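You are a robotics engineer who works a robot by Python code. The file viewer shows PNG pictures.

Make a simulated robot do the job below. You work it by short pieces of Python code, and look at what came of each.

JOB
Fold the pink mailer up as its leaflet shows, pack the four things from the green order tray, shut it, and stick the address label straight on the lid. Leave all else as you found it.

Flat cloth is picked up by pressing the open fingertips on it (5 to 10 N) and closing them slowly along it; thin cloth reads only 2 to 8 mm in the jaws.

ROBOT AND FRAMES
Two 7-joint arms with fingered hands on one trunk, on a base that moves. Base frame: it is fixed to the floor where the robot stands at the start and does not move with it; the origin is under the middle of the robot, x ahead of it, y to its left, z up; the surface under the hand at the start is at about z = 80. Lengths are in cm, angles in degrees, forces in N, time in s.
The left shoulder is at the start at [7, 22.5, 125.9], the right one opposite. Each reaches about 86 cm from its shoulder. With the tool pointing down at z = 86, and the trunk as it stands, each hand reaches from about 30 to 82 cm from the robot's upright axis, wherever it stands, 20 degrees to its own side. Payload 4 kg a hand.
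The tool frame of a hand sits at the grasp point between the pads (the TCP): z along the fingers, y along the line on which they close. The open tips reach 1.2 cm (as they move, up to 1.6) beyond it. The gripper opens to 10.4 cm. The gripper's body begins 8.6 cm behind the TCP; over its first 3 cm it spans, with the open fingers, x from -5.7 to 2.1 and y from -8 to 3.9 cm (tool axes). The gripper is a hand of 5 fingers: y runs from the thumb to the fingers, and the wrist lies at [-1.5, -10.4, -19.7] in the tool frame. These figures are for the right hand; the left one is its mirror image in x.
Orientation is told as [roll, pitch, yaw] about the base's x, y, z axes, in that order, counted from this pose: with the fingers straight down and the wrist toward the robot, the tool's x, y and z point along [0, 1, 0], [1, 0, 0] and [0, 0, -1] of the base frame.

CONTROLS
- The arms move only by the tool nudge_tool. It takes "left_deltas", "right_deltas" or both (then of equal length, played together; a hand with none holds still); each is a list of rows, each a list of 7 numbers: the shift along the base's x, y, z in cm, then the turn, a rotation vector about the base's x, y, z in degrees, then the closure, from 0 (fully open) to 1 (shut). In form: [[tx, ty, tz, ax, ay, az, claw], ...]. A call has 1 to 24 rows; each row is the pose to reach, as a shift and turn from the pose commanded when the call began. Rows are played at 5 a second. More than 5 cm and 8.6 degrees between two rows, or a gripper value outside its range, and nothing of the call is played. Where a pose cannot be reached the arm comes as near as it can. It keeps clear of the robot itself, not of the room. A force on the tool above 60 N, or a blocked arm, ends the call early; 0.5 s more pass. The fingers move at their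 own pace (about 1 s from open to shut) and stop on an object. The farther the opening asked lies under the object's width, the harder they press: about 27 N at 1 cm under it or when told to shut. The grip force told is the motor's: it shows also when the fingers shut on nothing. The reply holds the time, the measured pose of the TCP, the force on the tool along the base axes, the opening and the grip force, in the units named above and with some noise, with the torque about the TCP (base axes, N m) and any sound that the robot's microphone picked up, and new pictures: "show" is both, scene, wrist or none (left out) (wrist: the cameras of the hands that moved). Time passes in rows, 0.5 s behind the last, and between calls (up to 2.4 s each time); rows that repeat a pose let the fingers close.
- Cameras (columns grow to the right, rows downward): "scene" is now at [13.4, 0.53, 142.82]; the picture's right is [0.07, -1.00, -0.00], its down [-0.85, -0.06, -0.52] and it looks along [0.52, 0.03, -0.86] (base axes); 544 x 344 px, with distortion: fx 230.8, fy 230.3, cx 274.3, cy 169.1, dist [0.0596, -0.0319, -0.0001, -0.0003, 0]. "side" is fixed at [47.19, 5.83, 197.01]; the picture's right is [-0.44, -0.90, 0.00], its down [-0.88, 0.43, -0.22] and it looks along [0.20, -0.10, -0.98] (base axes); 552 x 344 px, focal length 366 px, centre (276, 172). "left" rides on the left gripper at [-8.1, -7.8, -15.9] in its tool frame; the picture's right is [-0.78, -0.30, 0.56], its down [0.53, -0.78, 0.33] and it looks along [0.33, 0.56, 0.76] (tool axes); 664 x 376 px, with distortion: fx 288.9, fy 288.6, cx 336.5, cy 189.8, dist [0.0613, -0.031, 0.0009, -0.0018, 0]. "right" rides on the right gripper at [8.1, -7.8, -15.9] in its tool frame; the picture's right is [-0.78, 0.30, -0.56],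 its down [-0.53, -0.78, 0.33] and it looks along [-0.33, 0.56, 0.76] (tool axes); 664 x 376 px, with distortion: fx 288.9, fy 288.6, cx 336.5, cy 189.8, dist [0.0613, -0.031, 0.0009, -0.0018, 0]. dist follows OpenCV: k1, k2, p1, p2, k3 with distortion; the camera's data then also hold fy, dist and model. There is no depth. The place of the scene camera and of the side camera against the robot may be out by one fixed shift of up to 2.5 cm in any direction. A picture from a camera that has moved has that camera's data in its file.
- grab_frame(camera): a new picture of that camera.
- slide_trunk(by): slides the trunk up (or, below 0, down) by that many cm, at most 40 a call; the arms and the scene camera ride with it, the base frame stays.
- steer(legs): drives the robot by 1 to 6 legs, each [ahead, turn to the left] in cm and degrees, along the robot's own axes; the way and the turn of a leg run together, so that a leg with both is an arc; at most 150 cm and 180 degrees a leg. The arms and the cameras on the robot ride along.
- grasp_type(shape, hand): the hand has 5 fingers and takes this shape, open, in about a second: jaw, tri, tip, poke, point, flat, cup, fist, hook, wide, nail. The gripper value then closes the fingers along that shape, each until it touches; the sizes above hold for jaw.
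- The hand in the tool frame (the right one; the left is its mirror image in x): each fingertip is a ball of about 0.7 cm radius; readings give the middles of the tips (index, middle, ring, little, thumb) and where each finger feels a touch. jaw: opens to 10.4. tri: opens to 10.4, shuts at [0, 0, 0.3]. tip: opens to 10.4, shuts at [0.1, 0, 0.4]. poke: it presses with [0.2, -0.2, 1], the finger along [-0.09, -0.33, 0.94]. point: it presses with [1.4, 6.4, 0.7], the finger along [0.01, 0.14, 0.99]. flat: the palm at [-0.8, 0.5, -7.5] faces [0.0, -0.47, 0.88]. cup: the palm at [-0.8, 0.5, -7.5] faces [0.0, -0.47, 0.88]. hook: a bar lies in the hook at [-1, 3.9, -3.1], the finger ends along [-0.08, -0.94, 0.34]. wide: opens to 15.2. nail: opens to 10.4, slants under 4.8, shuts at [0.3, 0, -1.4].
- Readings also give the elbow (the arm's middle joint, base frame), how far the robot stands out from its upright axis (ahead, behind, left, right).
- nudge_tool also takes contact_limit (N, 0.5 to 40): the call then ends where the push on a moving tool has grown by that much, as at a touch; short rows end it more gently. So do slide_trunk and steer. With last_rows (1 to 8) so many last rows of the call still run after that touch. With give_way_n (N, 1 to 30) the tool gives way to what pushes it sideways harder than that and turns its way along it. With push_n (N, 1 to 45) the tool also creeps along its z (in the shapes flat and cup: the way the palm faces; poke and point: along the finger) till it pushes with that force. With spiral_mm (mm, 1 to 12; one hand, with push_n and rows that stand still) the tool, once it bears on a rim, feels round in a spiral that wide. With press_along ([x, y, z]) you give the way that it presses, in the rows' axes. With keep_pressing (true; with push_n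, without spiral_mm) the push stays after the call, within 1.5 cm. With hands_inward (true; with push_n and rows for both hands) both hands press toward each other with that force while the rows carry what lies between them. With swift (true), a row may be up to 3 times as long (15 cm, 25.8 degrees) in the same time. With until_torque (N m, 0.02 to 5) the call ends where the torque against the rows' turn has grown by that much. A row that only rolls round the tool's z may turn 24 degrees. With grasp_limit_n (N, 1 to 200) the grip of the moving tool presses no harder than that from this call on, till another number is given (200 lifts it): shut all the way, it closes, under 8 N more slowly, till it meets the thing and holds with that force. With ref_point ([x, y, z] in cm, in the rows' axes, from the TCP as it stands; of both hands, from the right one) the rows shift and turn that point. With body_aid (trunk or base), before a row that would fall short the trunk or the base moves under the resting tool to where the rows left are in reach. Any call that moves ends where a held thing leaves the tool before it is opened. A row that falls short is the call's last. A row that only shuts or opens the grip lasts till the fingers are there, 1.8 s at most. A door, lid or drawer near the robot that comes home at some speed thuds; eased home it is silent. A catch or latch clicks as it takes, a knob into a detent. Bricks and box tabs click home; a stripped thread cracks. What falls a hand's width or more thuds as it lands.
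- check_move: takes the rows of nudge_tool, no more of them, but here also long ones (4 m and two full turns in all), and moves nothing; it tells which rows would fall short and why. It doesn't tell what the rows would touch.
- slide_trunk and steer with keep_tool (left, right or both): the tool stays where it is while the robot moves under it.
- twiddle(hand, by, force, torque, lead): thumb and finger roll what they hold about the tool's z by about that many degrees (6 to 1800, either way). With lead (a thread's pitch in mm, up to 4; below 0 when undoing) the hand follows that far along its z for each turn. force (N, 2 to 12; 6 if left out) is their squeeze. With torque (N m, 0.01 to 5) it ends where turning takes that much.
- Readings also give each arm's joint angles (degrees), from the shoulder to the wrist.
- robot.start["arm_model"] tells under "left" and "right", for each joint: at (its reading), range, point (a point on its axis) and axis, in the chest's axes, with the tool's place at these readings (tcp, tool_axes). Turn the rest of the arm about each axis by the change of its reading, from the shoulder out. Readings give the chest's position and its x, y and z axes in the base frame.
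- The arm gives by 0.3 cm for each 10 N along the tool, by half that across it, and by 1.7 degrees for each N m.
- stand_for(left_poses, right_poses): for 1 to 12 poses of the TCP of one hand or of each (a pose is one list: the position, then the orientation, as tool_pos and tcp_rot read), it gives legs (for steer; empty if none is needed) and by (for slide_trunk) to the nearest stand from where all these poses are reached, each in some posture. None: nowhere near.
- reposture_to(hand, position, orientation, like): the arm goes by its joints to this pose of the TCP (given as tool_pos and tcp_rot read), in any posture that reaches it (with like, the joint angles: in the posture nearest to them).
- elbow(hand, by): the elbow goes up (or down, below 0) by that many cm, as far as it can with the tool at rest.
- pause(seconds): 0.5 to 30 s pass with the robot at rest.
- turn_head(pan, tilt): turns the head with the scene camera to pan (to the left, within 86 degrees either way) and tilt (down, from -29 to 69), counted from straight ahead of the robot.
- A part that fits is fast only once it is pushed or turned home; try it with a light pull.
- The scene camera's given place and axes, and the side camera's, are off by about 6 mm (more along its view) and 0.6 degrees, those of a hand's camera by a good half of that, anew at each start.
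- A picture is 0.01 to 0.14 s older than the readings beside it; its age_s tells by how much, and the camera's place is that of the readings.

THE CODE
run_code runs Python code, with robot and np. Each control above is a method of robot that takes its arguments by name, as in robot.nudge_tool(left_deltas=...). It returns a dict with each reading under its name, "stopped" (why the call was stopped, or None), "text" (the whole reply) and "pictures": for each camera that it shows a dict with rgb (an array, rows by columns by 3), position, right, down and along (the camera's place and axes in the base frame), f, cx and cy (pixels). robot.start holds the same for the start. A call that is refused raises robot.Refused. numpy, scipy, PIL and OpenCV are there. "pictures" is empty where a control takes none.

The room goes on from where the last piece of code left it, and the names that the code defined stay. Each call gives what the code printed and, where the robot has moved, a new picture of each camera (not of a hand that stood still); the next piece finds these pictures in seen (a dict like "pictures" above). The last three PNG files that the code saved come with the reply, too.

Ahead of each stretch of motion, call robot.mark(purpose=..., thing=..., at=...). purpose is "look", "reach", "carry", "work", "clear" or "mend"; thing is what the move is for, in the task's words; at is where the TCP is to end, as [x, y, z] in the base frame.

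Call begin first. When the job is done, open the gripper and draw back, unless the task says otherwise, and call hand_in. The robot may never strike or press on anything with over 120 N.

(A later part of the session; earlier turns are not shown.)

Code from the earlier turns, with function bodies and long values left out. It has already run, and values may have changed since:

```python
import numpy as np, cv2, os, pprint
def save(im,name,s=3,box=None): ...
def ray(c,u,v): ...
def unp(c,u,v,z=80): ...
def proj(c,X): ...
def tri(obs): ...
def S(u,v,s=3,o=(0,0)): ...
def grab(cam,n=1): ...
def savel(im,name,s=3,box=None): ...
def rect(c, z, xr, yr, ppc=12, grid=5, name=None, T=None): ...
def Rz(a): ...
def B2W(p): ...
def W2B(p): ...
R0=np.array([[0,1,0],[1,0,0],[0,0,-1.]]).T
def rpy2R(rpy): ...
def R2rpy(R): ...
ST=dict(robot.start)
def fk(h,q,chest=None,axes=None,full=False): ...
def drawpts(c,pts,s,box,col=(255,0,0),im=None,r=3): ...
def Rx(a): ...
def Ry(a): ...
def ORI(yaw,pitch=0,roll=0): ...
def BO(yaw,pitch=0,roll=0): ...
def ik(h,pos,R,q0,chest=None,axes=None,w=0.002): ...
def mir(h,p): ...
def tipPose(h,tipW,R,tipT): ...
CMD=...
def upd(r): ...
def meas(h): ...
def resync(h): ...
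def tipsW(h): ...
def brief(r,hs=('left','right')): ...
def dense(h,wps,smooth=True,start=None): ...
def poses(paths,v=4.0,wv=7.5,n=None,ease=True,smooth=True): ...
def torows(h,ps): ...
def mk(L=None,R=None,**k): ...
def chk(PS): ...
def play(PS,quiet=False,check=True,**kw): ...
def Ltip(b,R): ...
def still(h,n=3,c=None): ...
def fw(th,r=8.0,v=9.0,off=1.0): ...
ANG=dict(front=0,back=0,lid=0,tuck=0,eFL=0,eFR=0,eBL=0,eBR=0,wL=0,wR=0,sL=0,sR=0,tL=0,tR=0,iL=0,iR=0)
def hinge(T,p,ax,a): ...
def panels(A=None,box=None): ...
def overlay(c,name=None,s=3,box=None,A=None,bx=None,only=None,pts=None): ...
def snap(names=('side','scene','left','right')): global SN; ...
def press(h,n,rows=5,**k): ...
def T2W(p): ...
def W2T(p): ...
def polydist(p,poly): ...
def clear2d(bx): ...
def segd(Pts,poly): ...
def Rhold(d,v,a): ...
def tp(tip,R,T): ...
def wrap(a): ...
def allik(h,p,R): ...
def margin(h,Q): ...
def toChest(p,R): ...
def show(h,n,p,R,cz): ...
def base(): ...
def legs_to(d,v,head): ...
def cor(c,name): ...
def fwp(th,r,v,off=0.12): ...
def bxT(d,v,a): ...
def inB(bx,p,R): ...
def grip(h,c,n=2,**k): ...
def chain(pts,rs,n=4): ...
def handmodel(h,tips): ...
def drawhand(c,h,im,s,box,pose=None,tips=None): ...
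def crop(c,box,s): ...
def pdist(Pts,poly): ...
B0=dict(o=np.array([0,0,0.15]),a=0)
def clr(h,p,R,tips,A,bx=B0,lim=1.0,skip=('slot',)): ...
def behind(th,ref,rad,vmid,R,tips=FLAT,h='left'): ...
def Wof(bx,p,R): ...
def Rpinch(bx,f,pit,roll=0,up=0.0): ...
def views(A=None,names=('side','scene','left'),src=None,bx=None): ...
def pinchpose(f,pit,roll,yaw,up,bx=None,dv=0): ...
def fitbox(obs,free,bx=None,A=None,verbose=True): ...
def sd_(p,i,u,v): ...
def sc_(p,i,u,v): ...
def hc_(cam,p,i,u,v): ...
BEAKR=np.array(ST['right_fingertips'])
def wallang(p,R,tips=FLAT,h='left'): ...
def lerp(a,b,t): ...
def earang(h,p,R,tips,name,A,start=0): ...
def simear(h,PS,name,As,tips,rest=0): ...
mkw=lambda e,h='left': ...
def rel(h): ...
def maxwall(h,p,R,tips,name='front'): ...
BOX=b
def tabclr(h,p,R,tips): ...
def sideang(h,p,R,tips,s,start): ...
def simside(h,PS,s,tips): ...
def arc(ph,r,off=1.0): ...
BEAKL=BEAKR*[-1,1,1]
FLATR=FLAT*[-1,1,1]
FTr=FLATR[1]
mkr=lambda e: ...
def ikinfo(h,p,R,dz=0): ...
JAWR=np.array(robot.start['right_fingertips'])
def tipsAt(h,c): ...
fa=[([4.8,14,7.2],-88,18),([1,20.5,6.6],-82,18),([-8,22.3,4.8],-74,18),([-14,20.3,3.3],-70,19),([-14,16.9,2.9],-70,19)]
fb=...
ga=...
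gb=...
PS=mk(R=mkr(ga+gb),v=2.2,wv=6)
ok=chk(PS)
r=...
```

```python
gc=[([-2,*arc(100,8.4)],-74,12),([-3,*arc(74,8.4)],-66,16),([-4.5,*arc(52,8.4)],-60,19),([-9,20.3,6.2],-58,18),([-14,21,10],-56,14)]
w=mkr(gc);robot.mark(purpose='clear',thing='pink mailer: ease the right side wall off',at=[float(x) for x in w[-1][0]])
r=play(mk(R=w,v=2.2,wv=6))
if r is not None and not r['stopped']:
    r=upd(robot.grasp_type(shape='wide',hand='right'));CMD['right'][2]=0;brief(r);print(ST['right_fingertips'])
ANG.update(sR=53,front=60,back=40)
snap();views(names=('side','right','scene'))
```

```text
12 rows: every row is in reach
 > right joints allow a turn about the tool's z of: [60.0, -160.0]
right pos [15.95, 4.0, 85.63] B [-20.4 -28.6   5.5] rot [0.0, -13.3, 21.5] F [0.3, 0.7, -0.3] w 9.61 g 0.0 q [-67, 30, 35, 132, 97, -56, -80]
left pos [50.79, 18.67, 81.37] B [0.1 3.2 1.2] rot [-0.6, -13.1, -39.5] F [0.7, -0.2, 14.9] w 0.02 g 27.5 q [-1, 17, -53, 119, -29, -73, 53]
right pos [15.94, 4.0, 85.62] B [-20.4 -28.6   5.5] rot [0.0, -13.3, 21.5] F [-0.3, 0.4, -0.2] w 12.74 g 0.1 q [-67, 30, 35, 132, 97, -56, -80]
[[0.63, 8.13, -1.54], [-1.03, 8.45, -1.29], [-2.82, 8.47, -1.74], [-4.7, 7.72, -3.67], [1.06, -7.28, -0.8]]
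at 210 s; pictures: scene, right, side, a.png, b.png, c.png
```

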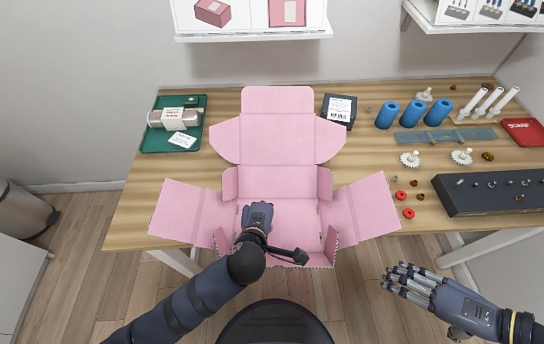

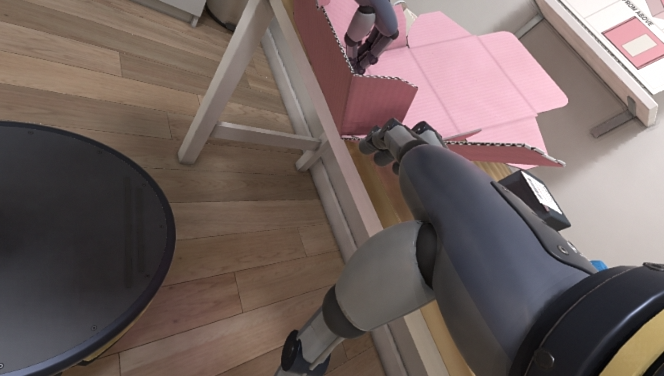

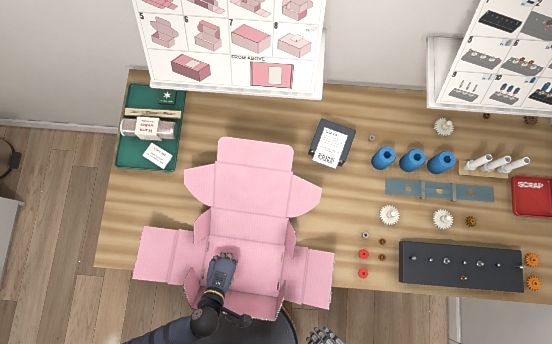

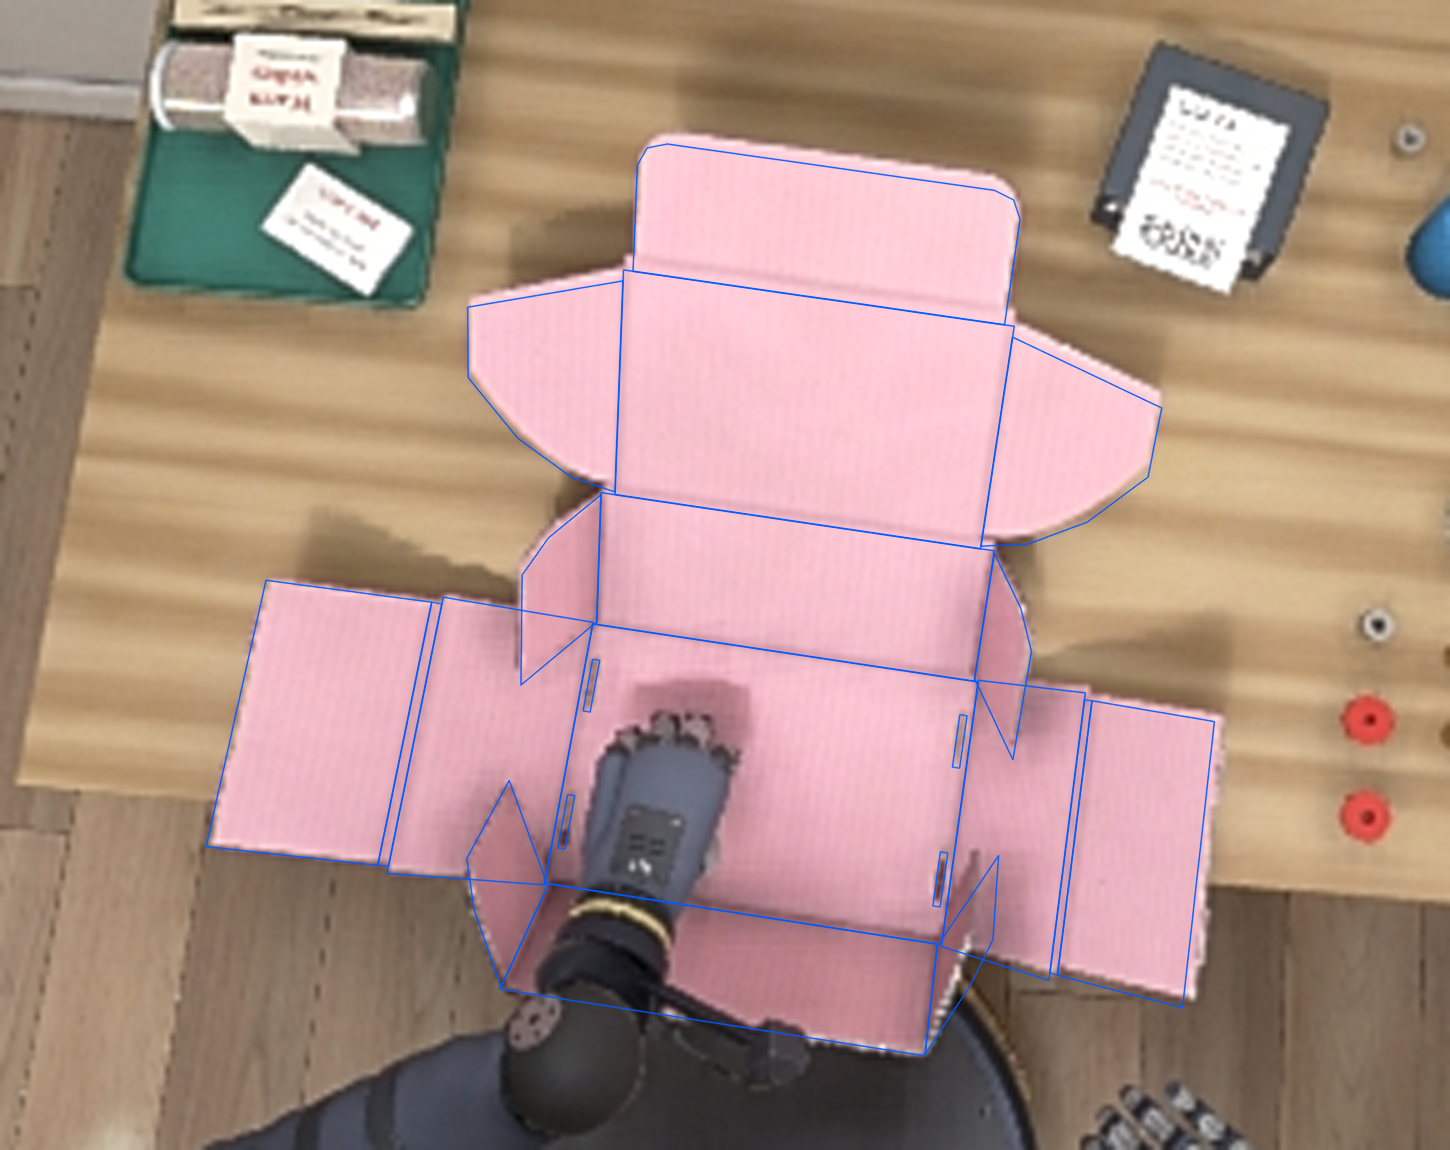

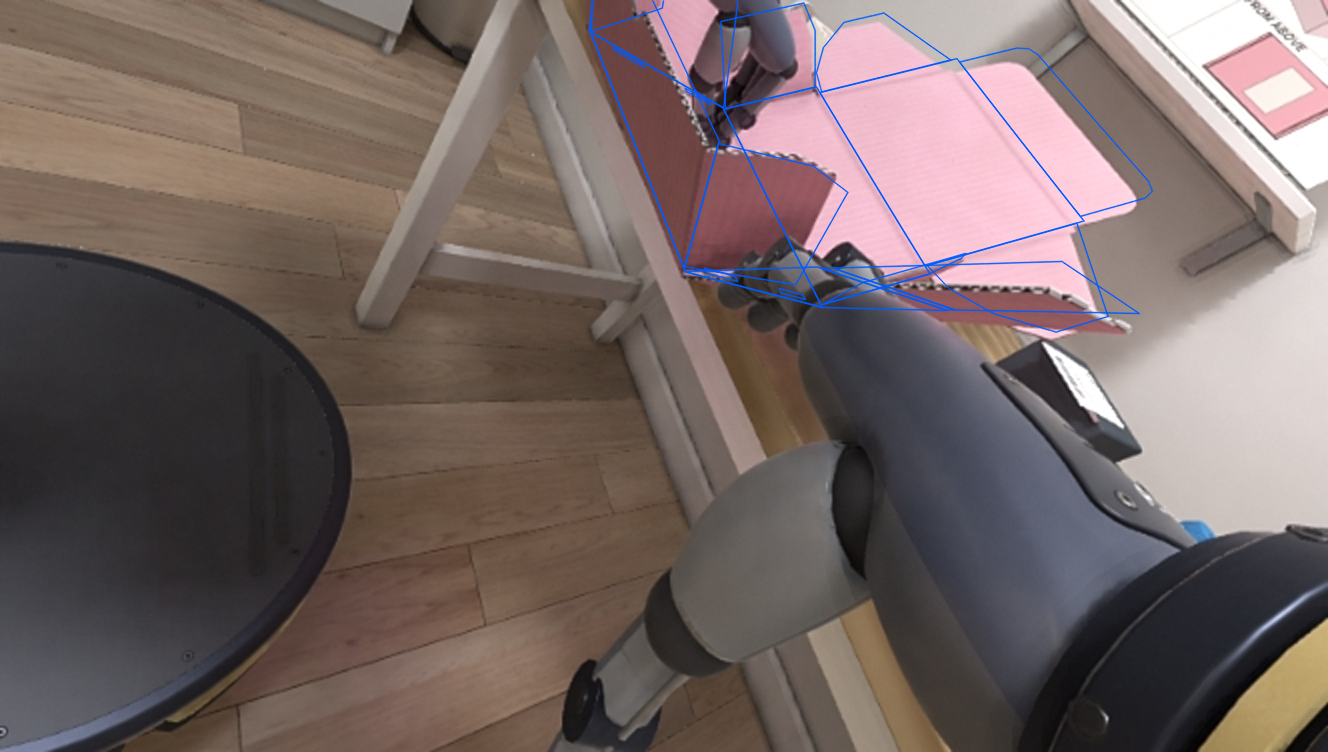

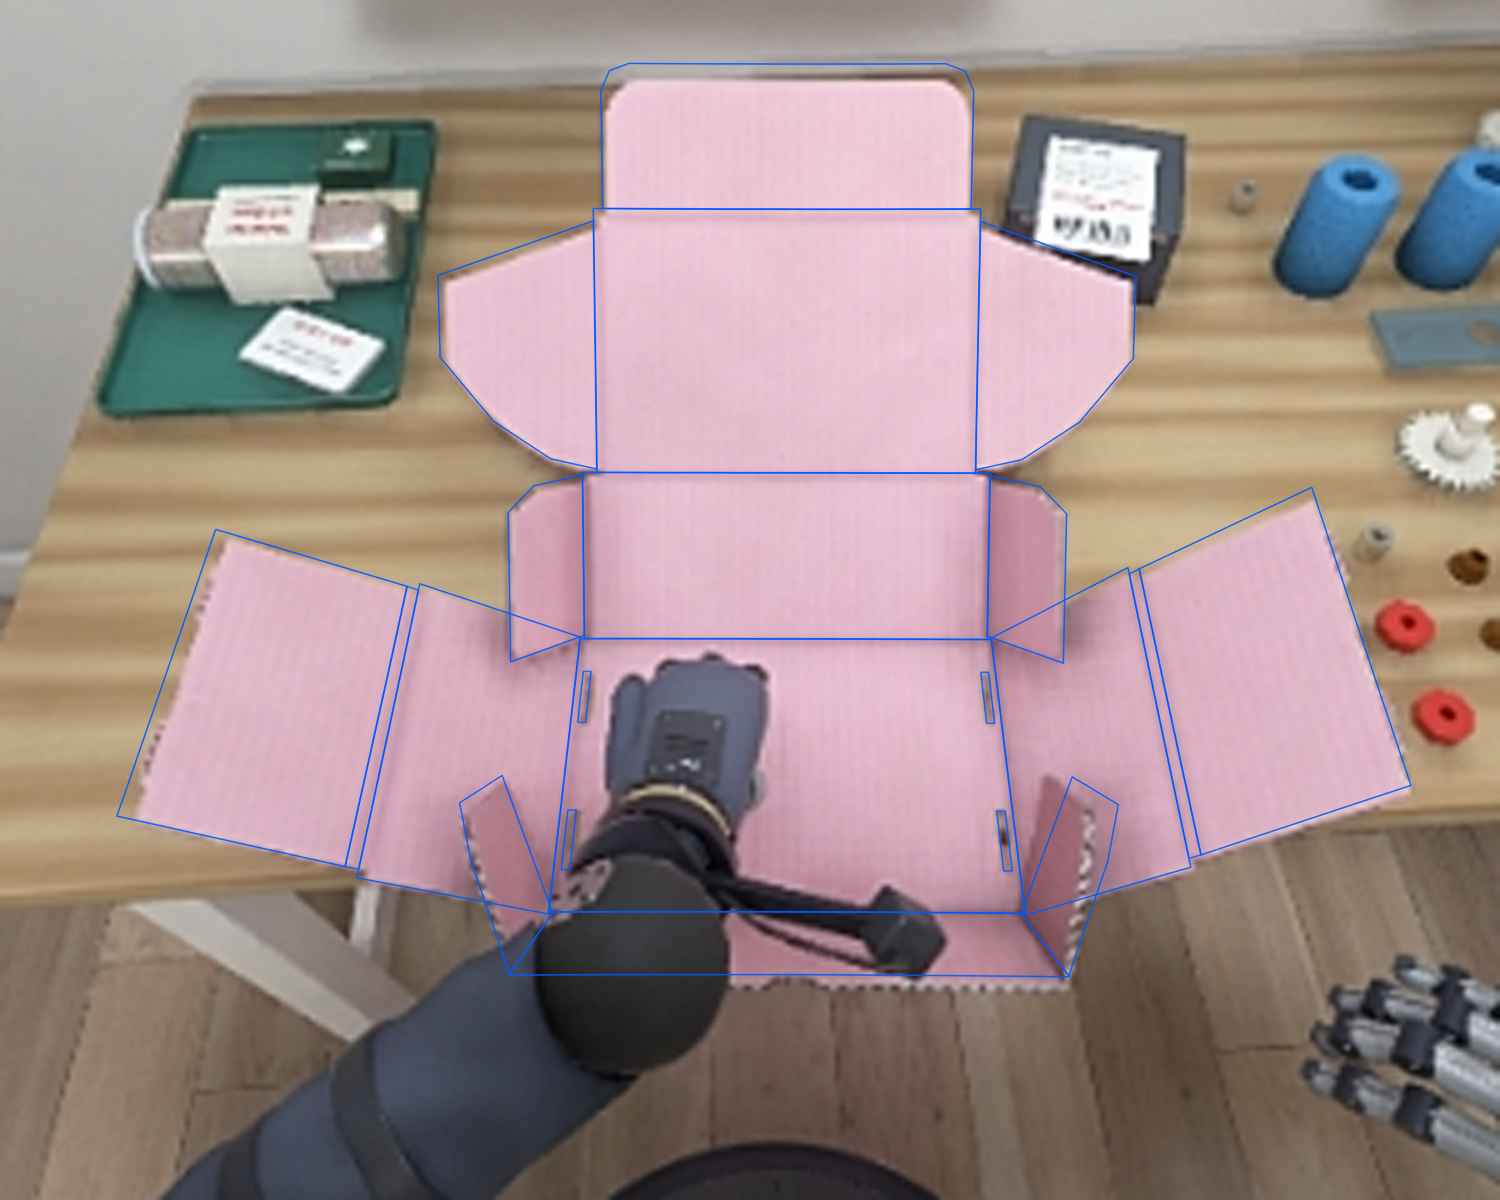

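```python
r=upd(robot.grab_frame(camera='left'));print(ST['right_fingertips'],ST['right_gripper_width'],ST['chest position'])
obs=[sd_('iL',1,207,846),sd_('iL',2,266,580),sd_('iR',1,1193,999),sd_('iR',2,1224,717),sd_('wL',4,470,298),sd_('wR',4,1161,393),
sd_('front',2,925,1056),sd_('eFR',1,975,849),sc_('eFR',1,1046,776),hc_('right','eFR',2,836,175),hc_('right','front',2,706,149),sc_('eBR',1,1060,657),sc_('eBL',1,514,657),sd_('slotRb','c',960,741),sd_('slotLb','c',592,686)]
obs=[o if o[1]!='front' else (o[0],'front',3,o[3],o[4]) for o in obs]
print(W2B(panels()['front']).round(1))
```

```text
[[0.63, 8.13, -1.54], [-1.03, 8.45, -1.29], [-2.82, 8.47, -1.74], [-4.7, 7.72, -3.67], [1.06, -7.28, -0.8]] 12.74 [16.98, 38.83, 124.0]
[[ -7.9 -12.    0.1]
 [ -7.9  12.    0.1]
 [-12.9  12.    8.7]
 [-12.9 -12.    8.7]]
at 210 s; pictures: none, as the robot has not moved
```

```python
SN={k:grab(k,3) for k in('side','scene','left','right')}
overlay(cor(SN['left'],'left'),'a.png',s=3,box=(330,0,664,300),A=dict(back=37,eFR=79,front=58))
overlay(cor(SN['side'],'side'),'b.png',s=12,box=(250,190,345,330),A=dict(back=37,eFR=79,front=58))
overlay(cor(SN['scene'],'scene'),'c.png',s=10,box=(290,140,410,280),A=dict(back=37,eFR=79,front=58))
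```

```text
at 210 s; pictures: a.png, b.png, c.png
```

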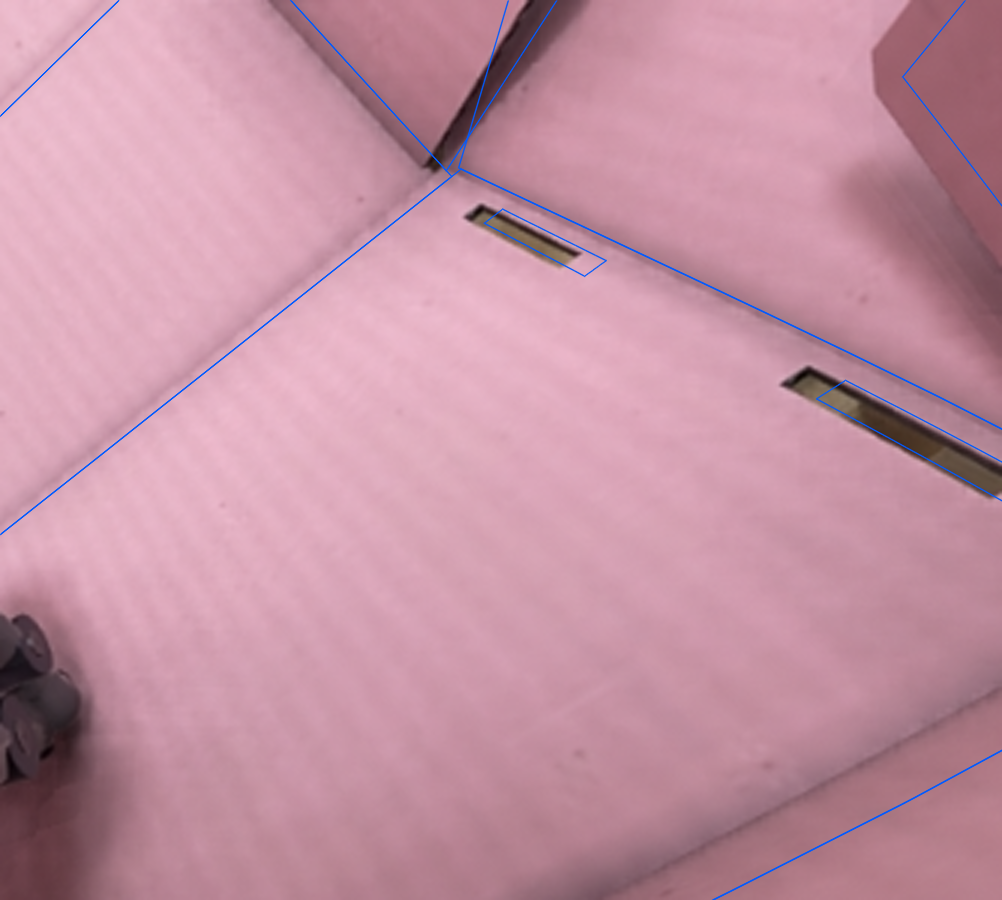

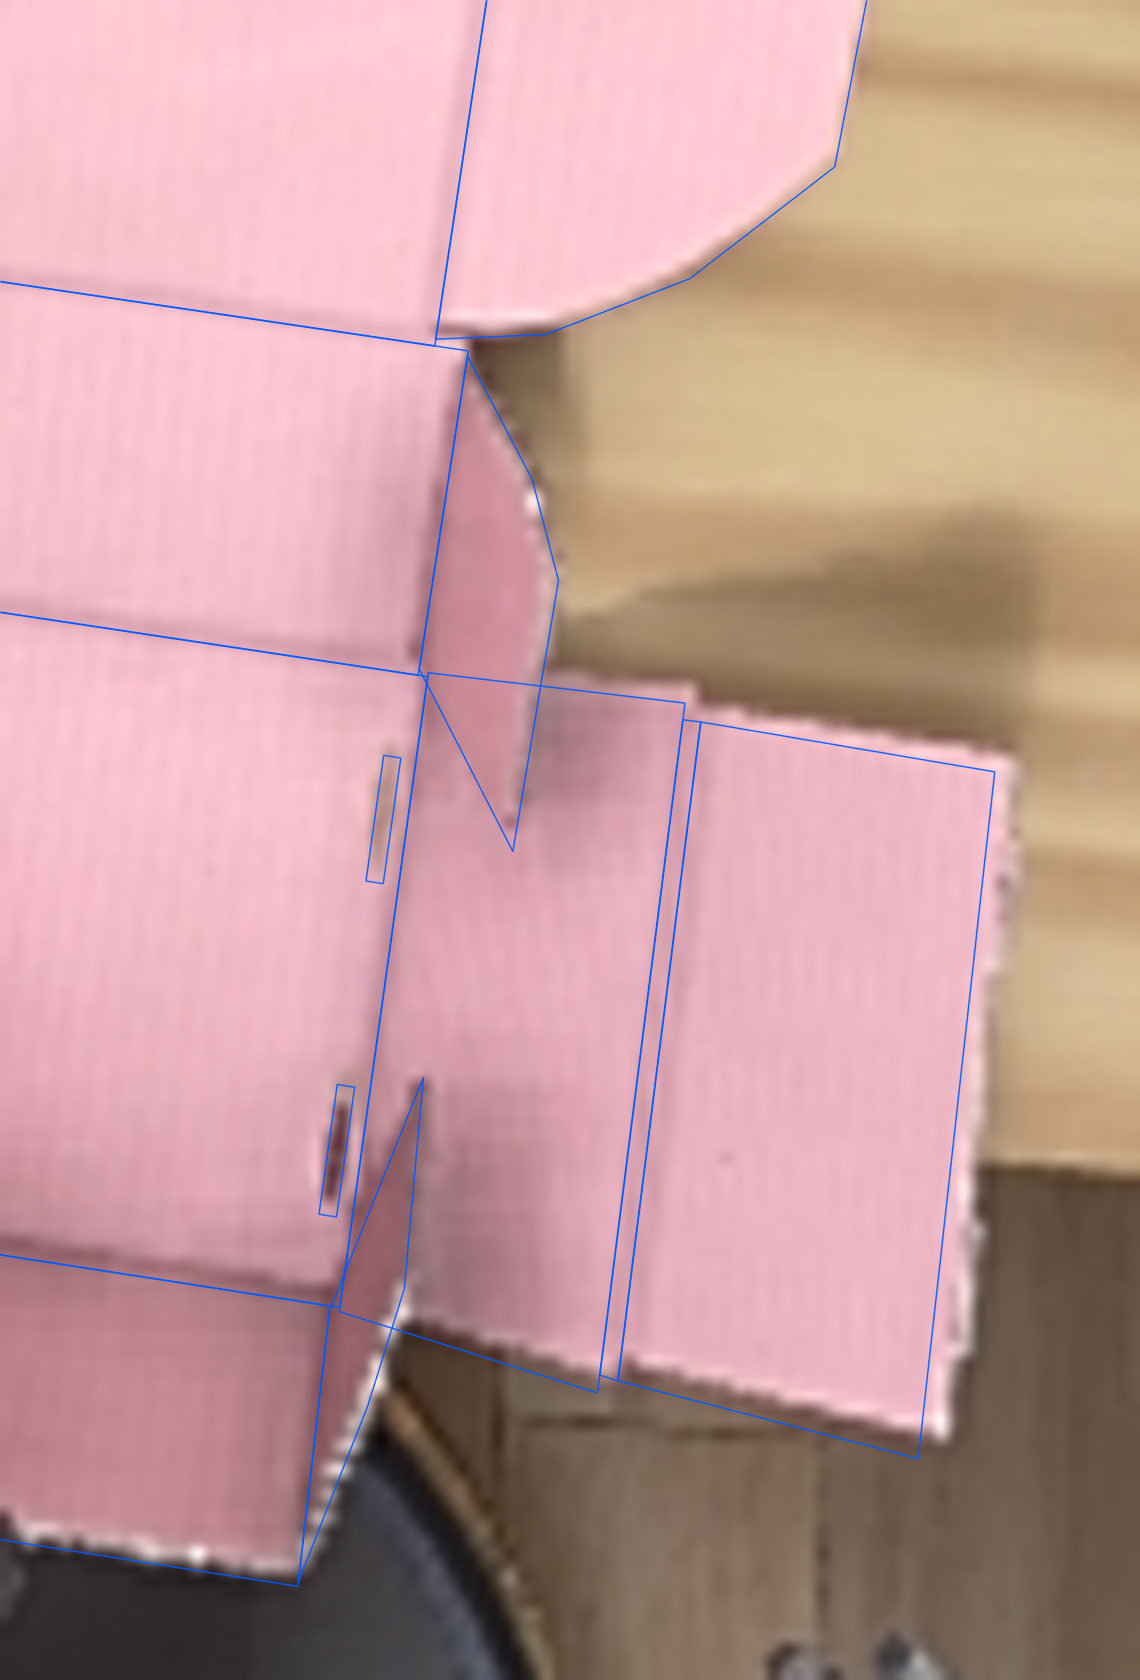

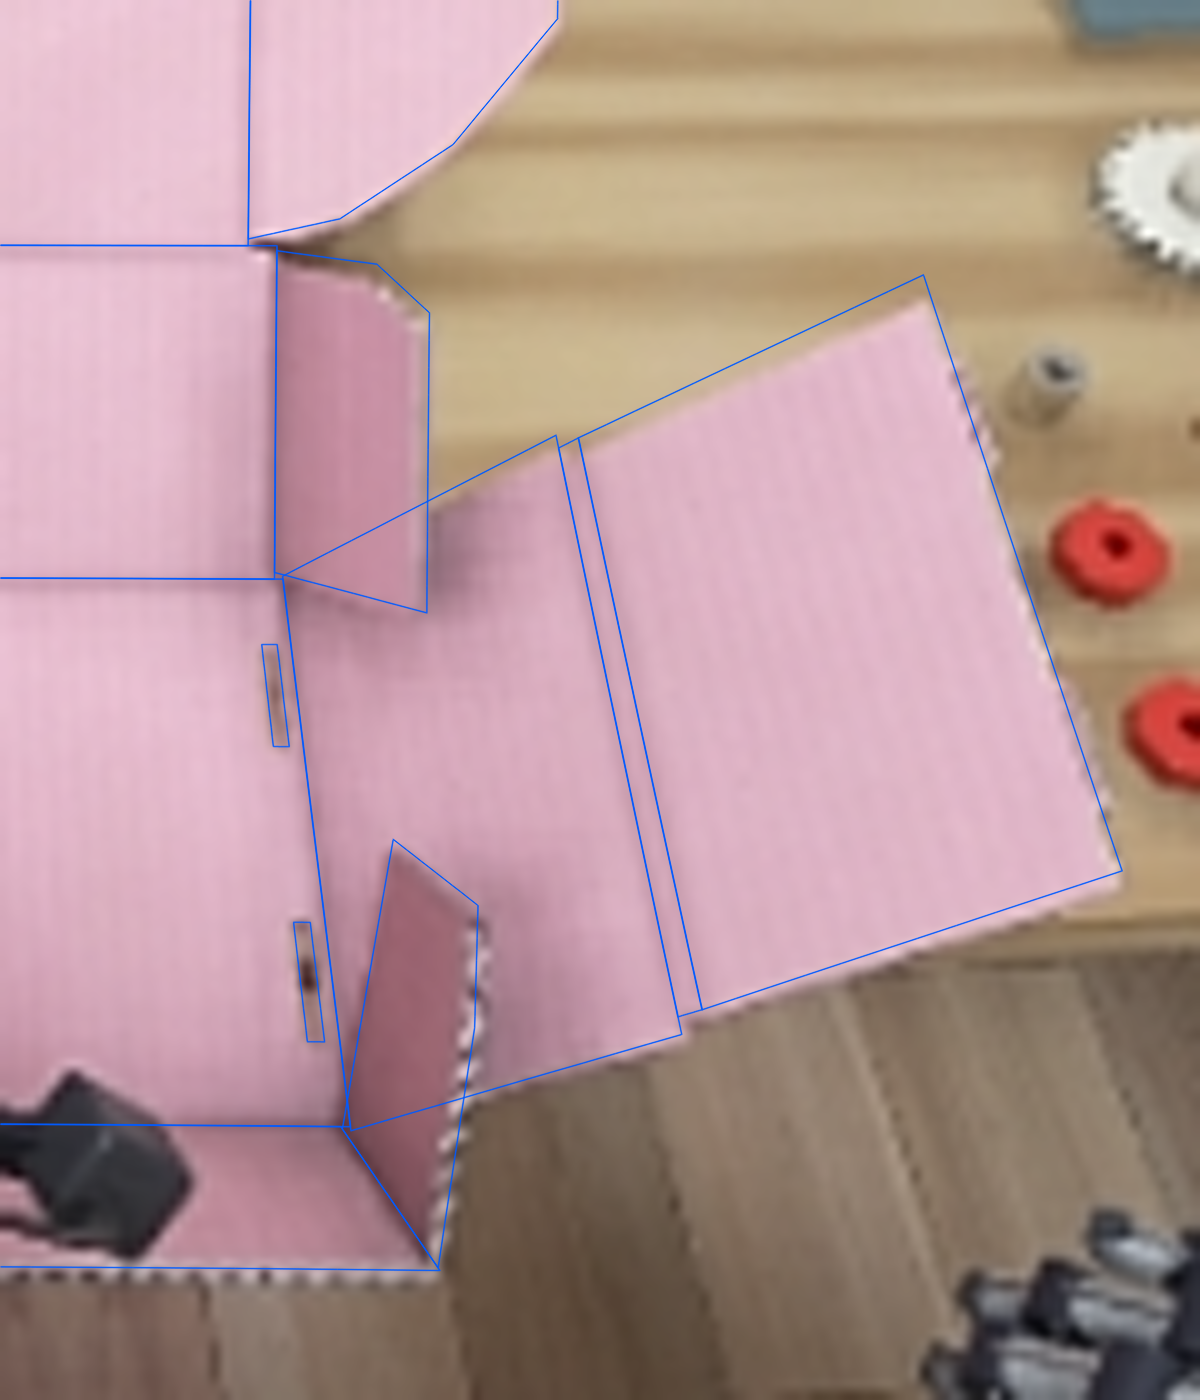

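```python
BOX=dict(o=B2W([.35,0,0]),a=BOX['a']);ANG.update(back=37.5,eBR=70,eFR=79,front=58,sR=50,sL=38)
WIDER=np.array([[0.63,8.13,-1.54],[-1.03,8.45,-1.29],[-2.82,8.47,-1.74],[-4.7,7.72,-3.67],[0.05,-8.4,-1.3]])
def wtips(c,h='right'):
    t=WIDER+(JAWR-WIDER)*c/.316 if c<=.316 else JAWR+(BEAKR-JAWR)*(c-.316)/.684
    return t if h=='right' else t*[-1,1,1]
def WO(tilt,roll,yaw=0): return Rz(yaw)@Ry(-tilt)@Rx(roll)@R0
def earframe(th,ph):
    t,f=np.radians(th),np.radians(ph);w=np.array([np.cos(t),0,np.sin(t)]);n=np.array([-np.sin(t),0,np.cos(t)]);o=np.array([0,-1.,0])
    ed=np.cos(f)*o+np.sin(f)*n;out=np.sin(f)*o-np.cos(f)*n
    return np.array([7.9,-12,.1]),w,ed,out
def notch(th,ph,R,e,c=0,press=0,gap=.05):
    o,w,ed,out=earframe(th,ph);M,Lb=handmodel('right',wtips(c));X=M[:,:3]@R.T
    rg=np.where(Lb=='ring')[0];li=np.where(Lb=='little')[0][-1]
    P=np.vstack([np.linspace(np.r_[X[i],M[i,3]],np.r_[X[j],M[j,3]],6) for i,j in zip(rg[-6:],rg[-5:])])
    b=.28+M[li,3]+gap-X[li]@out                      # lateral place of the TCP
    lat=np.abs(P[:,:3]@out+b-.14)-.14;lat=np.maximum(lat,0);ok=lat<P[:,3]
    low=np.where(ok,P[:,:3]@w-np.sqrt(np.maximum(P[:,3]**2-lat**2,0)),99);i=low.argmin()
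    hh=9.8-.06*e-press
    p=o+out*b+w*(hh-low[i])+ed*(e-P[i,:3]@ed)
    return p,dict(guard=round(float(hh-(p+X[li]-o)@w),2),ge=round(float((p+X[li]-o)@ed),1),ringlat=round(float((p+X[rg[-1]]-o)@out),2))
for roll in(46,53,60):
  for th,ph,tl in((37.5,70,-4),(55,76,0),(72,84,3),(90,89,5),(90,89,16)):
    R=WO(tl,roll);p,inf=notch(th,ph,R,3.8)
    print(roll,th,p.round(1),inf,'thumb',(p+R@WIDER[4]).round(1),clr('right',p,R,WIDER,dict(back=th,eBR=ph,front=74,eFR=82),lim=.8,skip=('slot','eBR')),ikinfo('right',*inB(BOX,p,R)))
```

```text
46 37.5 [ 7.  -7.8  8.4] {'guard': 0.01, 'ge': 1.7, 'ringlat': -1.37} thumb [-1.3 -8.7  9.9] {'back': (-0.2, 'ring'), 'lid': (-0.2, 'ring'), 'wR': (-0.1, 'ring')} ([-2, 1, 2, 116, 39, -75, 20], 24)
46 55 [ 3.2 -8.  10.1] {'guard': 0.43, 'ge': 2.9, 'ringlat': -1.47} thumb [-5.2 -8.9 11. ] {} ([-10, 1, 2, 125, 40, -73, 18], 18)
46 72 [-0.6 -7.7 10.4] {'guard': 0.53, 'ge': 3.7, 'ringlat': -1.61} thumb [-9.  -8.6 10.9] {} ([-18, 1, 2, 132, 40, -69, 15], 12)
46 90 [-3.9 -7.3  9.4] {'guard': 0.55, 'ge': 3.9, 'ringlat': -1.68} thumb [-12.3  -8.2   9.6] {'front': (0.1, 'thumb')} ([-27, 0, 2, 134, 42, -63, 10], 9)
46 90 [-3.5 -7.3  7.9] {'guard': 0.54, 'ge': 3.6, 'ringlat': -1.68} thumb [-11.9  -8.2   6.5] {'front': (-1.0, 'thumb'), 'eFR': (-0.4, 'thumb')} ([-31, -3, 4, 130, 53, -52, -11], 14)
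53 37.5 [ 7.1 -7.9  9. ] {'guard': 0.02, 'ge': 1.6, 'ringlat': -1.43} thumb [-1.2 -8.9 10.4] {'back': (-0.0, 'ring'), 'lid': (-0.0, 'ring'), 'wR': (0.0, 'ring'), 'iR': (-0.6, 'wrist')} ([-3, -1, 6, 114, 46, -74, 17], 22)
53 55 [ 3.1 -8.1 10.7] {'guard': 0.49, 'ge': 3.0, 'ringlat': -1.5} thumb [-5.3 -9.1 11.6] {'iR': (0.2, 'wrist')} ([-10, -1, 7, 124, 48, -73, 15], 20)
53 72 [-0.6 -7.8 11. ] {'guard': 0.6, 'ge': 3.6, 'ringlat': -1.6} thumb [-9.  -8.8 11.4] {} ([-18, -2, 7, 129, 50, -69, 11], 14)
53 90 [-4.  -7.5 10. ] {'guard': 0.62, 'ge': 3.9, 'ringlat': -1.66} thumb [-12.4  -8.5  10.1] {'front': (0.5, 'thumb')} ([-27, -2, 7, 132, 53, -65, 5], 11)
53 90 [-3.8 -7.5  8.5] {'guard': 0.61, 'ge': 3.7, 'ringlat': -1.66} thumb [-12.1  -8.5   7. ] {'front': (-1.0, 'thumb'), 'eFR': (-0.6, 'thumb'), 'iR': (0.7, 'palm')} ([-30, -6, 8, 127, 64, -57, -16], 17)
60 37.5 [ 7.2 -8.1  9.6] {'guard': 0.04, 'ge': 1.5, 'ringlat': -1.46} thumb [-1.2 -9.2 10.9] {'back': (0.2, 'ring'), 'lid': (0.1, 'ring'), 'wR': (0.2, 'ring'), 'tR': (0.6, 'palm'), 'iR': (-2.4, 'wrist')} ([-3, 0, 8, 112, 54, -72, 17], 23)
60 55 [ 3.4 -8.3 11.1] {'guard': 0.56, 'ge': 2.6, 'ringlat': -1.48} thumb [-5.  -9.4 11.8] {'iR': (-1.7, 'wrist')} ([-11, 0, 9, 120, 56, -70, 14], 22)
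60 72 [-0.6 -8.1 11.6] {'guard': 0.68, 'ge': 3.6, 'ringlat': -1.55} thumb [-9.  -9.2 11.8] {'iR': (-0.7, 'wrist')} ([-18, -4, 11, 127, 58, -71, 8], 17)
60 90 [-4.  -7.8 10.6] {'guard': 0.7, 'ge': 3.9, 'ringlat': -1.6} thumb [-12.5  -8.9  10.6] {'front': (0.8, 'thumb')} ([-26, -5, 11, 129, 62, -67, 1], 14)
60 90 [-3.9 -7.7  9.1] {'guard': 0.69, 'ge': 3.6, 'ringlat': -1.6} thumb [-12.2  -8.8   7.4] {'front': (-1.0, 'thumb'), 'eFR': (-0.9, 'thumb'), 'sR': (0.4, 'palm'), 'tR': (0.1, 'palm'), 'iR': (-0.2, 'palm')} ([-30, -1, 9, 124, 75, -55, -17], 20)
at 210 s; pictures: none, as the robot has not moved
```

```python
EP=np.array([(0,.2),(7.45,.2),(7.45,8.25),(5.05,9.5),(0,9.8)])
def edge_h(e): return np.interp(e,[0,5.05,7.45],[9.8,9.5,8.25])
def notch2(th,ph,R,el,c=0,press=0,gap=.05):
    o,w,ed,out=earframe(th,ph);M,Lb=handmodel('right',wtips(c));X=M[:,:3]@R.T
    rg=np.where(Lb=='ring')[0];li=np.where(Lb=='little')[0][-1]
    P=np.vstack([np.linspace(np.r_[X[i],M[i,3]],np.r_[X[j],M[j,3]],6) for i,j in zip(rg[-7:],rg[-6:])])
    poly=np.array([o+out*.14+ed*a+w*b for a,b in EP])
    base_=o+out*(.28+M[li,3]+gap)+ed*el-X[li]
    for hh in np.arange(12,6,-.02):
        d=pdist(P[:,:3]+base_+w*hh,poly)-P[:,3]-.1
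        if d.min()<=0: break
    p=base_+w*hh;i=d.argmin();q=P[i,:3]+p-o
    rad=(ed*(q@ed)+w*(q@w));rad-=np.array([0,1,0])*rad[1];rad/=np.linalg.norm(rad)
    return p-rad*press,dict(guard=round(float(edge_h(el)-hh),2),ce=round(float(q@ed),1),ch=round(float(q@w),1),ringlat=round(float((p+X[rg[-1]]-o)@out),2)),rad
for roll in(46,52):
  for th,ph,tl in((37.5,70,-14),(55,76,-8),(72,84,-3),(90,89,2),(90,89,12)):
    R=WO(tl,roll);p,inf,rad=notch2(th,ph,R,5.2)
    print(roll,th,p.round(1),inf,'thumb',(p+R@WIDER[4]).round(1),clr('right',p,R,WIDER,dict(back=th,eBR=ph,front=70,eFR=80),lim=.8,skip=('slot','eBR')),ikinfo('right',*inB(BOX,p,R)))
```

```text
46 37.5 [ 4.9 -9.  12. ] {'guard': 0.48, 'ce': 5.3, 'ch': 9.9, 'ringlat': -1.34} thumb [-3.1 -9.9 14.9] {} ([3, -1, 6, 121, 37, -94, 28], 21)
46 55 [ 1.5 -8.5 12.2] {'guard': 0.48, 'ce': 5.2, 'ch': 10.1, 'ringlat': -1.46} thumb [-6.7 -9.4 14.3] {} ([-6, -2, 5, 129, 37, -88, 24], 14)
46 72 [-1.9 -7.8 11.6] {'guard': 0.48, 'ce': 5.2, 'ch': 10.1, 'ringlat': -1.6} thumb [-10.3  -8.7  12.9] {} ([-16, -3, 4, 135, 38, -80, 19], 9)
46 90 [-5.2 -7.4  9.8] {'guard': 0.46, 'ce': 5.1, 'ch': 10.1, 'ringlat': -1.68} thumb [-13.6  -8.3  10.4] {} ([-27, -3, 4, 137, 41, -69, 10], 7)
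46 90 [-5.2 -7.4  8.3] {'guard': 0.5, 'ce': 5.3, 'ch': 10.1, 'ringlat': -1.68} thumb [-13.6  -8.3   7.5] {'front': (-0.4, 'thumb'), 'eFR': (0.5, 'thumb')} ([-33, -3, 4, 133, 50, -55, -6], 10)
52 37.5 [ 4.9 -9.1 12.5] {'guard': 0.54, 'ce': 5.4, 'ch': 10.0, 'ringlat': -1.38} thumb [ -3.  -10.1  15.4] {} ([1, 0, 7, 121, 43, -91, 30], 23)
52 55 [ 1.5 -8.6 12.8] {'guard': 0.54, 'ce': 5.3, 'ch': 10.1, 'ringlat': -1.47} thumb [-6.7 -9.6 14.8] {} ([-7, -1, 8, 128, 44, -85, 25], 15)
52 72 [-1.9 -7.9 12.1] {'guard': 0.54, 'ce': 5.3, 'ch': 10.2, 'ringlat': -1.6} thumb [-10.3  -8.9  13.4] {} ([-17, -2, 7, 133, 46, -78, 19], 10)
52 90 [-5.2 -7.5 10.3] {'guard': 0.5, 'ce': 5.1, 'ch': 10.2, 'ringlat': -1.66} thumb [-13.6  -8.5  10.9] {} ([-28, -3, 6, 135, 50, -68, 9], 9)
52 90 [-5.3 -7.5  8.9] {'guard': 0.56, 'ce': 5.3, 'ch': 10.2, 'ringlat': -1.66} thumb [-13.7  -8.5   7.9] {'front': (-0.1, 'thumb'), 'eFR': (0.4, 'thumb')} ([-32, -6, 8, 131, 59, -59, -11], 13)
at 210 s; pictures: none, as the robot has not moved
```

```python
ROLL=42
def thumbpose(t,R,c=0): return np.array(t,float)-R@wtips(c)[4]
def frontfollow(h,pb,Rb,tips,th):
    M,Lb=handmodel(h,tips);m=Lb=='thumb';W=(M[:,:3]@Rb.T+pb)[m]
    while th<100 and (pdist(W,panels({'front':th},B0)['front'])-M[m,3]-.25).min()<0: th+=1
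    return th
Rw=WO(-14,ROLL);pe,inf,rad=notch2(37.5,70,Rw,5.2);print(pe,inf,rad)
wa=[(np.array([-15.5,-21,9.0]),WO(22,22,36)),
    (thumbpose([-18.5,-11.5,6.8],WO(22,ROLL-5,12)),WO(22,ROLL-5,12)),
    (thumbpose([-14.3,-8.8,7.3],WO(18,ROLL)),WO(18,ROLL)),
    (thumbpose([-10.2,-8.5,8.4],WO(14,ROLL)),WO(14,ROLL)),
    (thumbpose([-10.6,-8.7,12.2],WO(2,ROLL)),WO(2,ROLL)),
    (pe+rad*2.0+[-1.5,0,.6],WO(-10,ROLL)),(pe+rad*1.3,Rw)]
wpR=[(*inB(BOX,*x),0) for x in wa]
PS=mk(R=wpR,v=2.6,wv=6);N=len(PS['right'])
l0=tuple(CMD['left']);l1=(l0[0],BO(-5,4),1)
PS['left']=[lerp(l0,l1,min(1,(i+1)/7)) for i in range(N)]
chk(PS);th=58
for p,R,c in PS['right']:
    pb,Rb=W2B(p),Rz(-BOX['a'])@R;th=frontfollow('right',pb,Rb,WIDER,th)
    print(pb.round(1),th,clr('right',pb,Rb,WIDER,dict(front=th),lim=.9),tabclr('right',p,R,WIDER)[0],ikinfo('right',p,R))
```

```text
[ 4.79 -8.93 11.63] {'guard': 0.44, 'ce': 5.3, 'ch': 10.0, 'ringlat': -1.29} [0.44 0.   0.9 ]
20 rows: every row is in reach
[-20.1 -27.8   6.3] 58 {} 13.9 ([-35, -2, 51, 132, 80, -103, -77], 11)
[-18.9 -26.4   7.4] 58 {} 13.7 ([-34, -2, 49, 133, 82, -102, -70], 11)
[-17.7 -24.6   8.3] 58 {} 13.5 ([-33, -2, 47, 133, 82, -101, -63], 10)
[-16.5 -22.6   8.9] 58 {'iR': (-0.2, 'little')} 13.2 ([-30, -6, 46, 134, 81, -102, -57], 10)
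[-15.2 -20.4   9. ] 58 {'iR': (-0.1, 'little')} 12.6 ([-25, -12, 46, 134, 77, -105, -54], 9)
[-14.3 -18.    9. ] 58 {'iR': (0.5, 'little')} 12.2 ([-31, -12, 39, 136, 76, -95, -50], 8)
[-13.6 -15.5   9. ] 58 {'eFR': (0.7, 'middle')} 11.9 ([-34, -14, 34, 137, 73, -89, -48], 7)
[-12.9 -13.    9. ] 58 {} 11.6 ([-37, -16, 28, 138, 70, -83, -46], 6)
[-11.9 -10.7   9. ] 58 {} 11.4 ([-39, -17, 21, 138, 66, -76, -43], 5)
[-10.3  -8.8   9. ] 58 {} 11.1 ([-41, -10, 12, 137, 63, -63, -35], 6)
[-8.1 -8.2  8.9] 58 {} 10.7 ([-40, -7, 7, 136, 57, -55, -24], 7)
[-5.6 -7.9  9. ] 69 {'front': (0.1, 'thumb'), 'eFR': (0.7, 'thumb')} 10.2 ([-37, 0, 1, 135, 49, -47, -9], 8)
[-3.  -7.7  9.2] 86 {'front': (0.1, 'thumb'), 'eFR': (0.7, 'thumb')} 10.2 ([-30, 0, 1, 133, 44, -51, -2], 10)
[-1.9 -7.7  9.8] 88 {'front': (0.1, 'thumb')} 10.2 ([-25, 0, 1, 134, 39, -59, 6], 10)
[-2.1 -7.8 10.9] 88 {} 10.3 ([-22, 0, 1, 136, 36, -69, 14], 7)
[-1.5 -8.  12.1] 88 {} 10.7 ([-15, 0, 1, 137, 34, -79, 21], 7)
[ 0.8 -8.4 13.2] 88 {} 11.2 ([-7, 1, 2, 134, 34, -86, 25], 10)
[ 3.2 -8.8 13.9] 88 {'eBR': (0.7, 'little')} 11.4 ([0, 1, 2, 129, 35, -92, 29], 14)
[ 4.9 -9.  13.6] 88 {'eBR': (0.7, 'little')} 10.4 ([5, 5, 0, 124, 37, -93, 34], 19)
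[ 5.4 -8.9 12.8] 88 {'eBR': (0.3, 'little')} 9.4 ([6, 5, 0, 122, 37, -94, 34], 21)
at 210 s; pictures: scene, side
```

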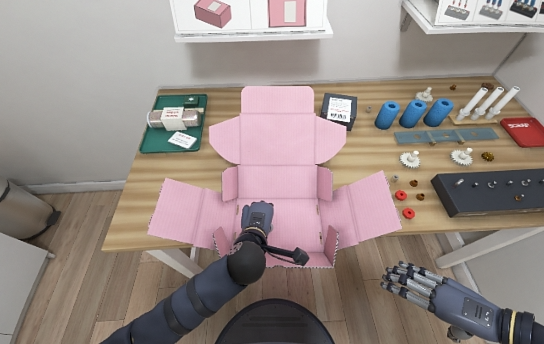

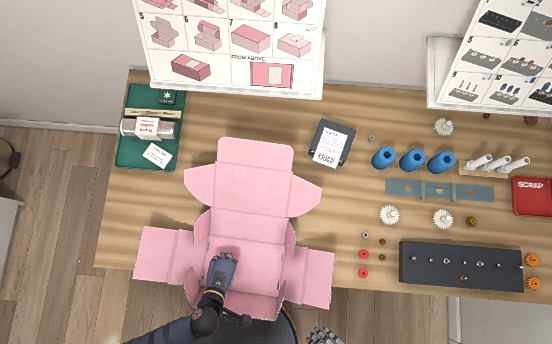

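```python
o_,w_,ed_,out_=earframe(37.5,70)
wa=[(np.array([-17.2,-20.5,10.2]),WO(22,22,36)),
    (thumbpose([-19,-11.5,7.0],WO(24,ROLL-5,12)),WO(24,ROLL-5,12)),
    (thumbpose([-14.9,-8.8,7.3],WO(23,ROLL)),WO(23,ROLL)),
    (thumbpose([-11.1,-8.5,8.4],WO(20,ROLL)),WO(20,ROLL)),
    (thumbpose([-11.2,-8.7,12.0],WO(6,ROLL)),WO(6,ROLL)),
    (pe+rad*2.2+[-1.8,0,.7]+out_*.3,WO(-9,ROLL)),(pe+rad*1.4+out_*.35,Rw)]
wpR=[(*inB(BOX,*x),0) for x in wa]
PS=mk(R=wpR,v=2.4,wv=6);N=len(PS['right'])
PS['left']=[lerp(l0,l1,min(1,(i+1)/7)) for i in range(N)]
th=58;mn=9
for p,R,c in PS['right']:
    pb,Rb=W2B(p),Rz(-BOX['a'])@R;th=frontfollow('right',pb,Rb,WIDER,th);cl=clr('right',pb,Rb,WIDER,dict(front=th),lim=.9)
    print(pb.round(1),th,cl);mn=min([mn]+[v[0] for k,v in cl.items() if k!='front'])
if mn>.25:
    robot.mark(purpose='reach',thing='pink mailer: back-right ear and front wall, to hold both walls upright',at=[float(x) for x in wpR[-1][0]])
    r=play(PS);print(ST['right_fingertips'])
    snap();views(A=dict(front=74),names=('side','right','scene'))
```

```text
[-20.5 -27.7   6.6] 58 {}
[-19.9 -26.2   8. ] 58 {}
[-19.  -24.4   9.2] 58 {}
[-18.1 -22.4  10. ] 58 {}
[-17.1 -20.4  10.2] 58 {}
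[-16.3 -18.2  10.1] 58 {}
[-15.4 -16.1  10. ] 58 {}
[-14.5 -14.    9.8] 58 {}
[-13.5 -11.9   9.6] 58 {}
[-12.2 -10.    9.5] 58 {}
[-10.4  -8.6   9.5] 58 {}
[-8.1 -8.2  9.6] 58 {}
[-5.9 -7.8  9.8] 66 {'front': (0.2, 'thumb')}
[-3.6 -7.7 10.1] 81 {'front': (0.3, 'thumb')}
[-2.8 -7.7 10.7] 81 {'front': (0.2, 'thumb')}
[-2.8 -7.8 11.3] 81 {}
[-2.6 -7.9 12.1] 81 {}
[-0.7 -8.4 13. ] 81 {}
[ 1.5 -8.8 13.7] 81 {}
[ 3.7 -9.2 14.2] 81 {}
[ 5.  -9.3 13.5] 81 {'eBR': (0.9, 'little')}
[ 5.5 -9.3 12.8] 81 {'eBR': (0.6, 'ring')}
22 rows: every row is in reach
 > left joints allow a turn about the tool's z of: [270.0, -50.0]
 > right joints allow a turn about the tool's z of: [120.0, -210.0]
right pos [48.38, 5.38, 92.83] B [ 5.3 -9.1 12.7] rot [42.2, 14.6, -33.8] F [-0.9, 0.3, -0.4] w 15.19 g 0.0 q [6, 14, -5, 121, 42, -88, 40]
left pos [51.04, 18.61, 81.2] B [0.  3.3 1. ] rot [-0.6, -5.1, -39.3] F [1.1, -0.7, 17.3] w 0.02 g 27.3 q [3, 15, -50, 119, -18, -80, 47]
[[0.63, 8.13, -1.54], [-1.03, 8.35, -1.24], [-2.82, 8.47, -1.74], [-4.55, 7.71, -3.83], [-0.02, -8.39, -1.43]]
at 216 s; pictures: scene, right, left, side, a.png, b.png, c.png
```

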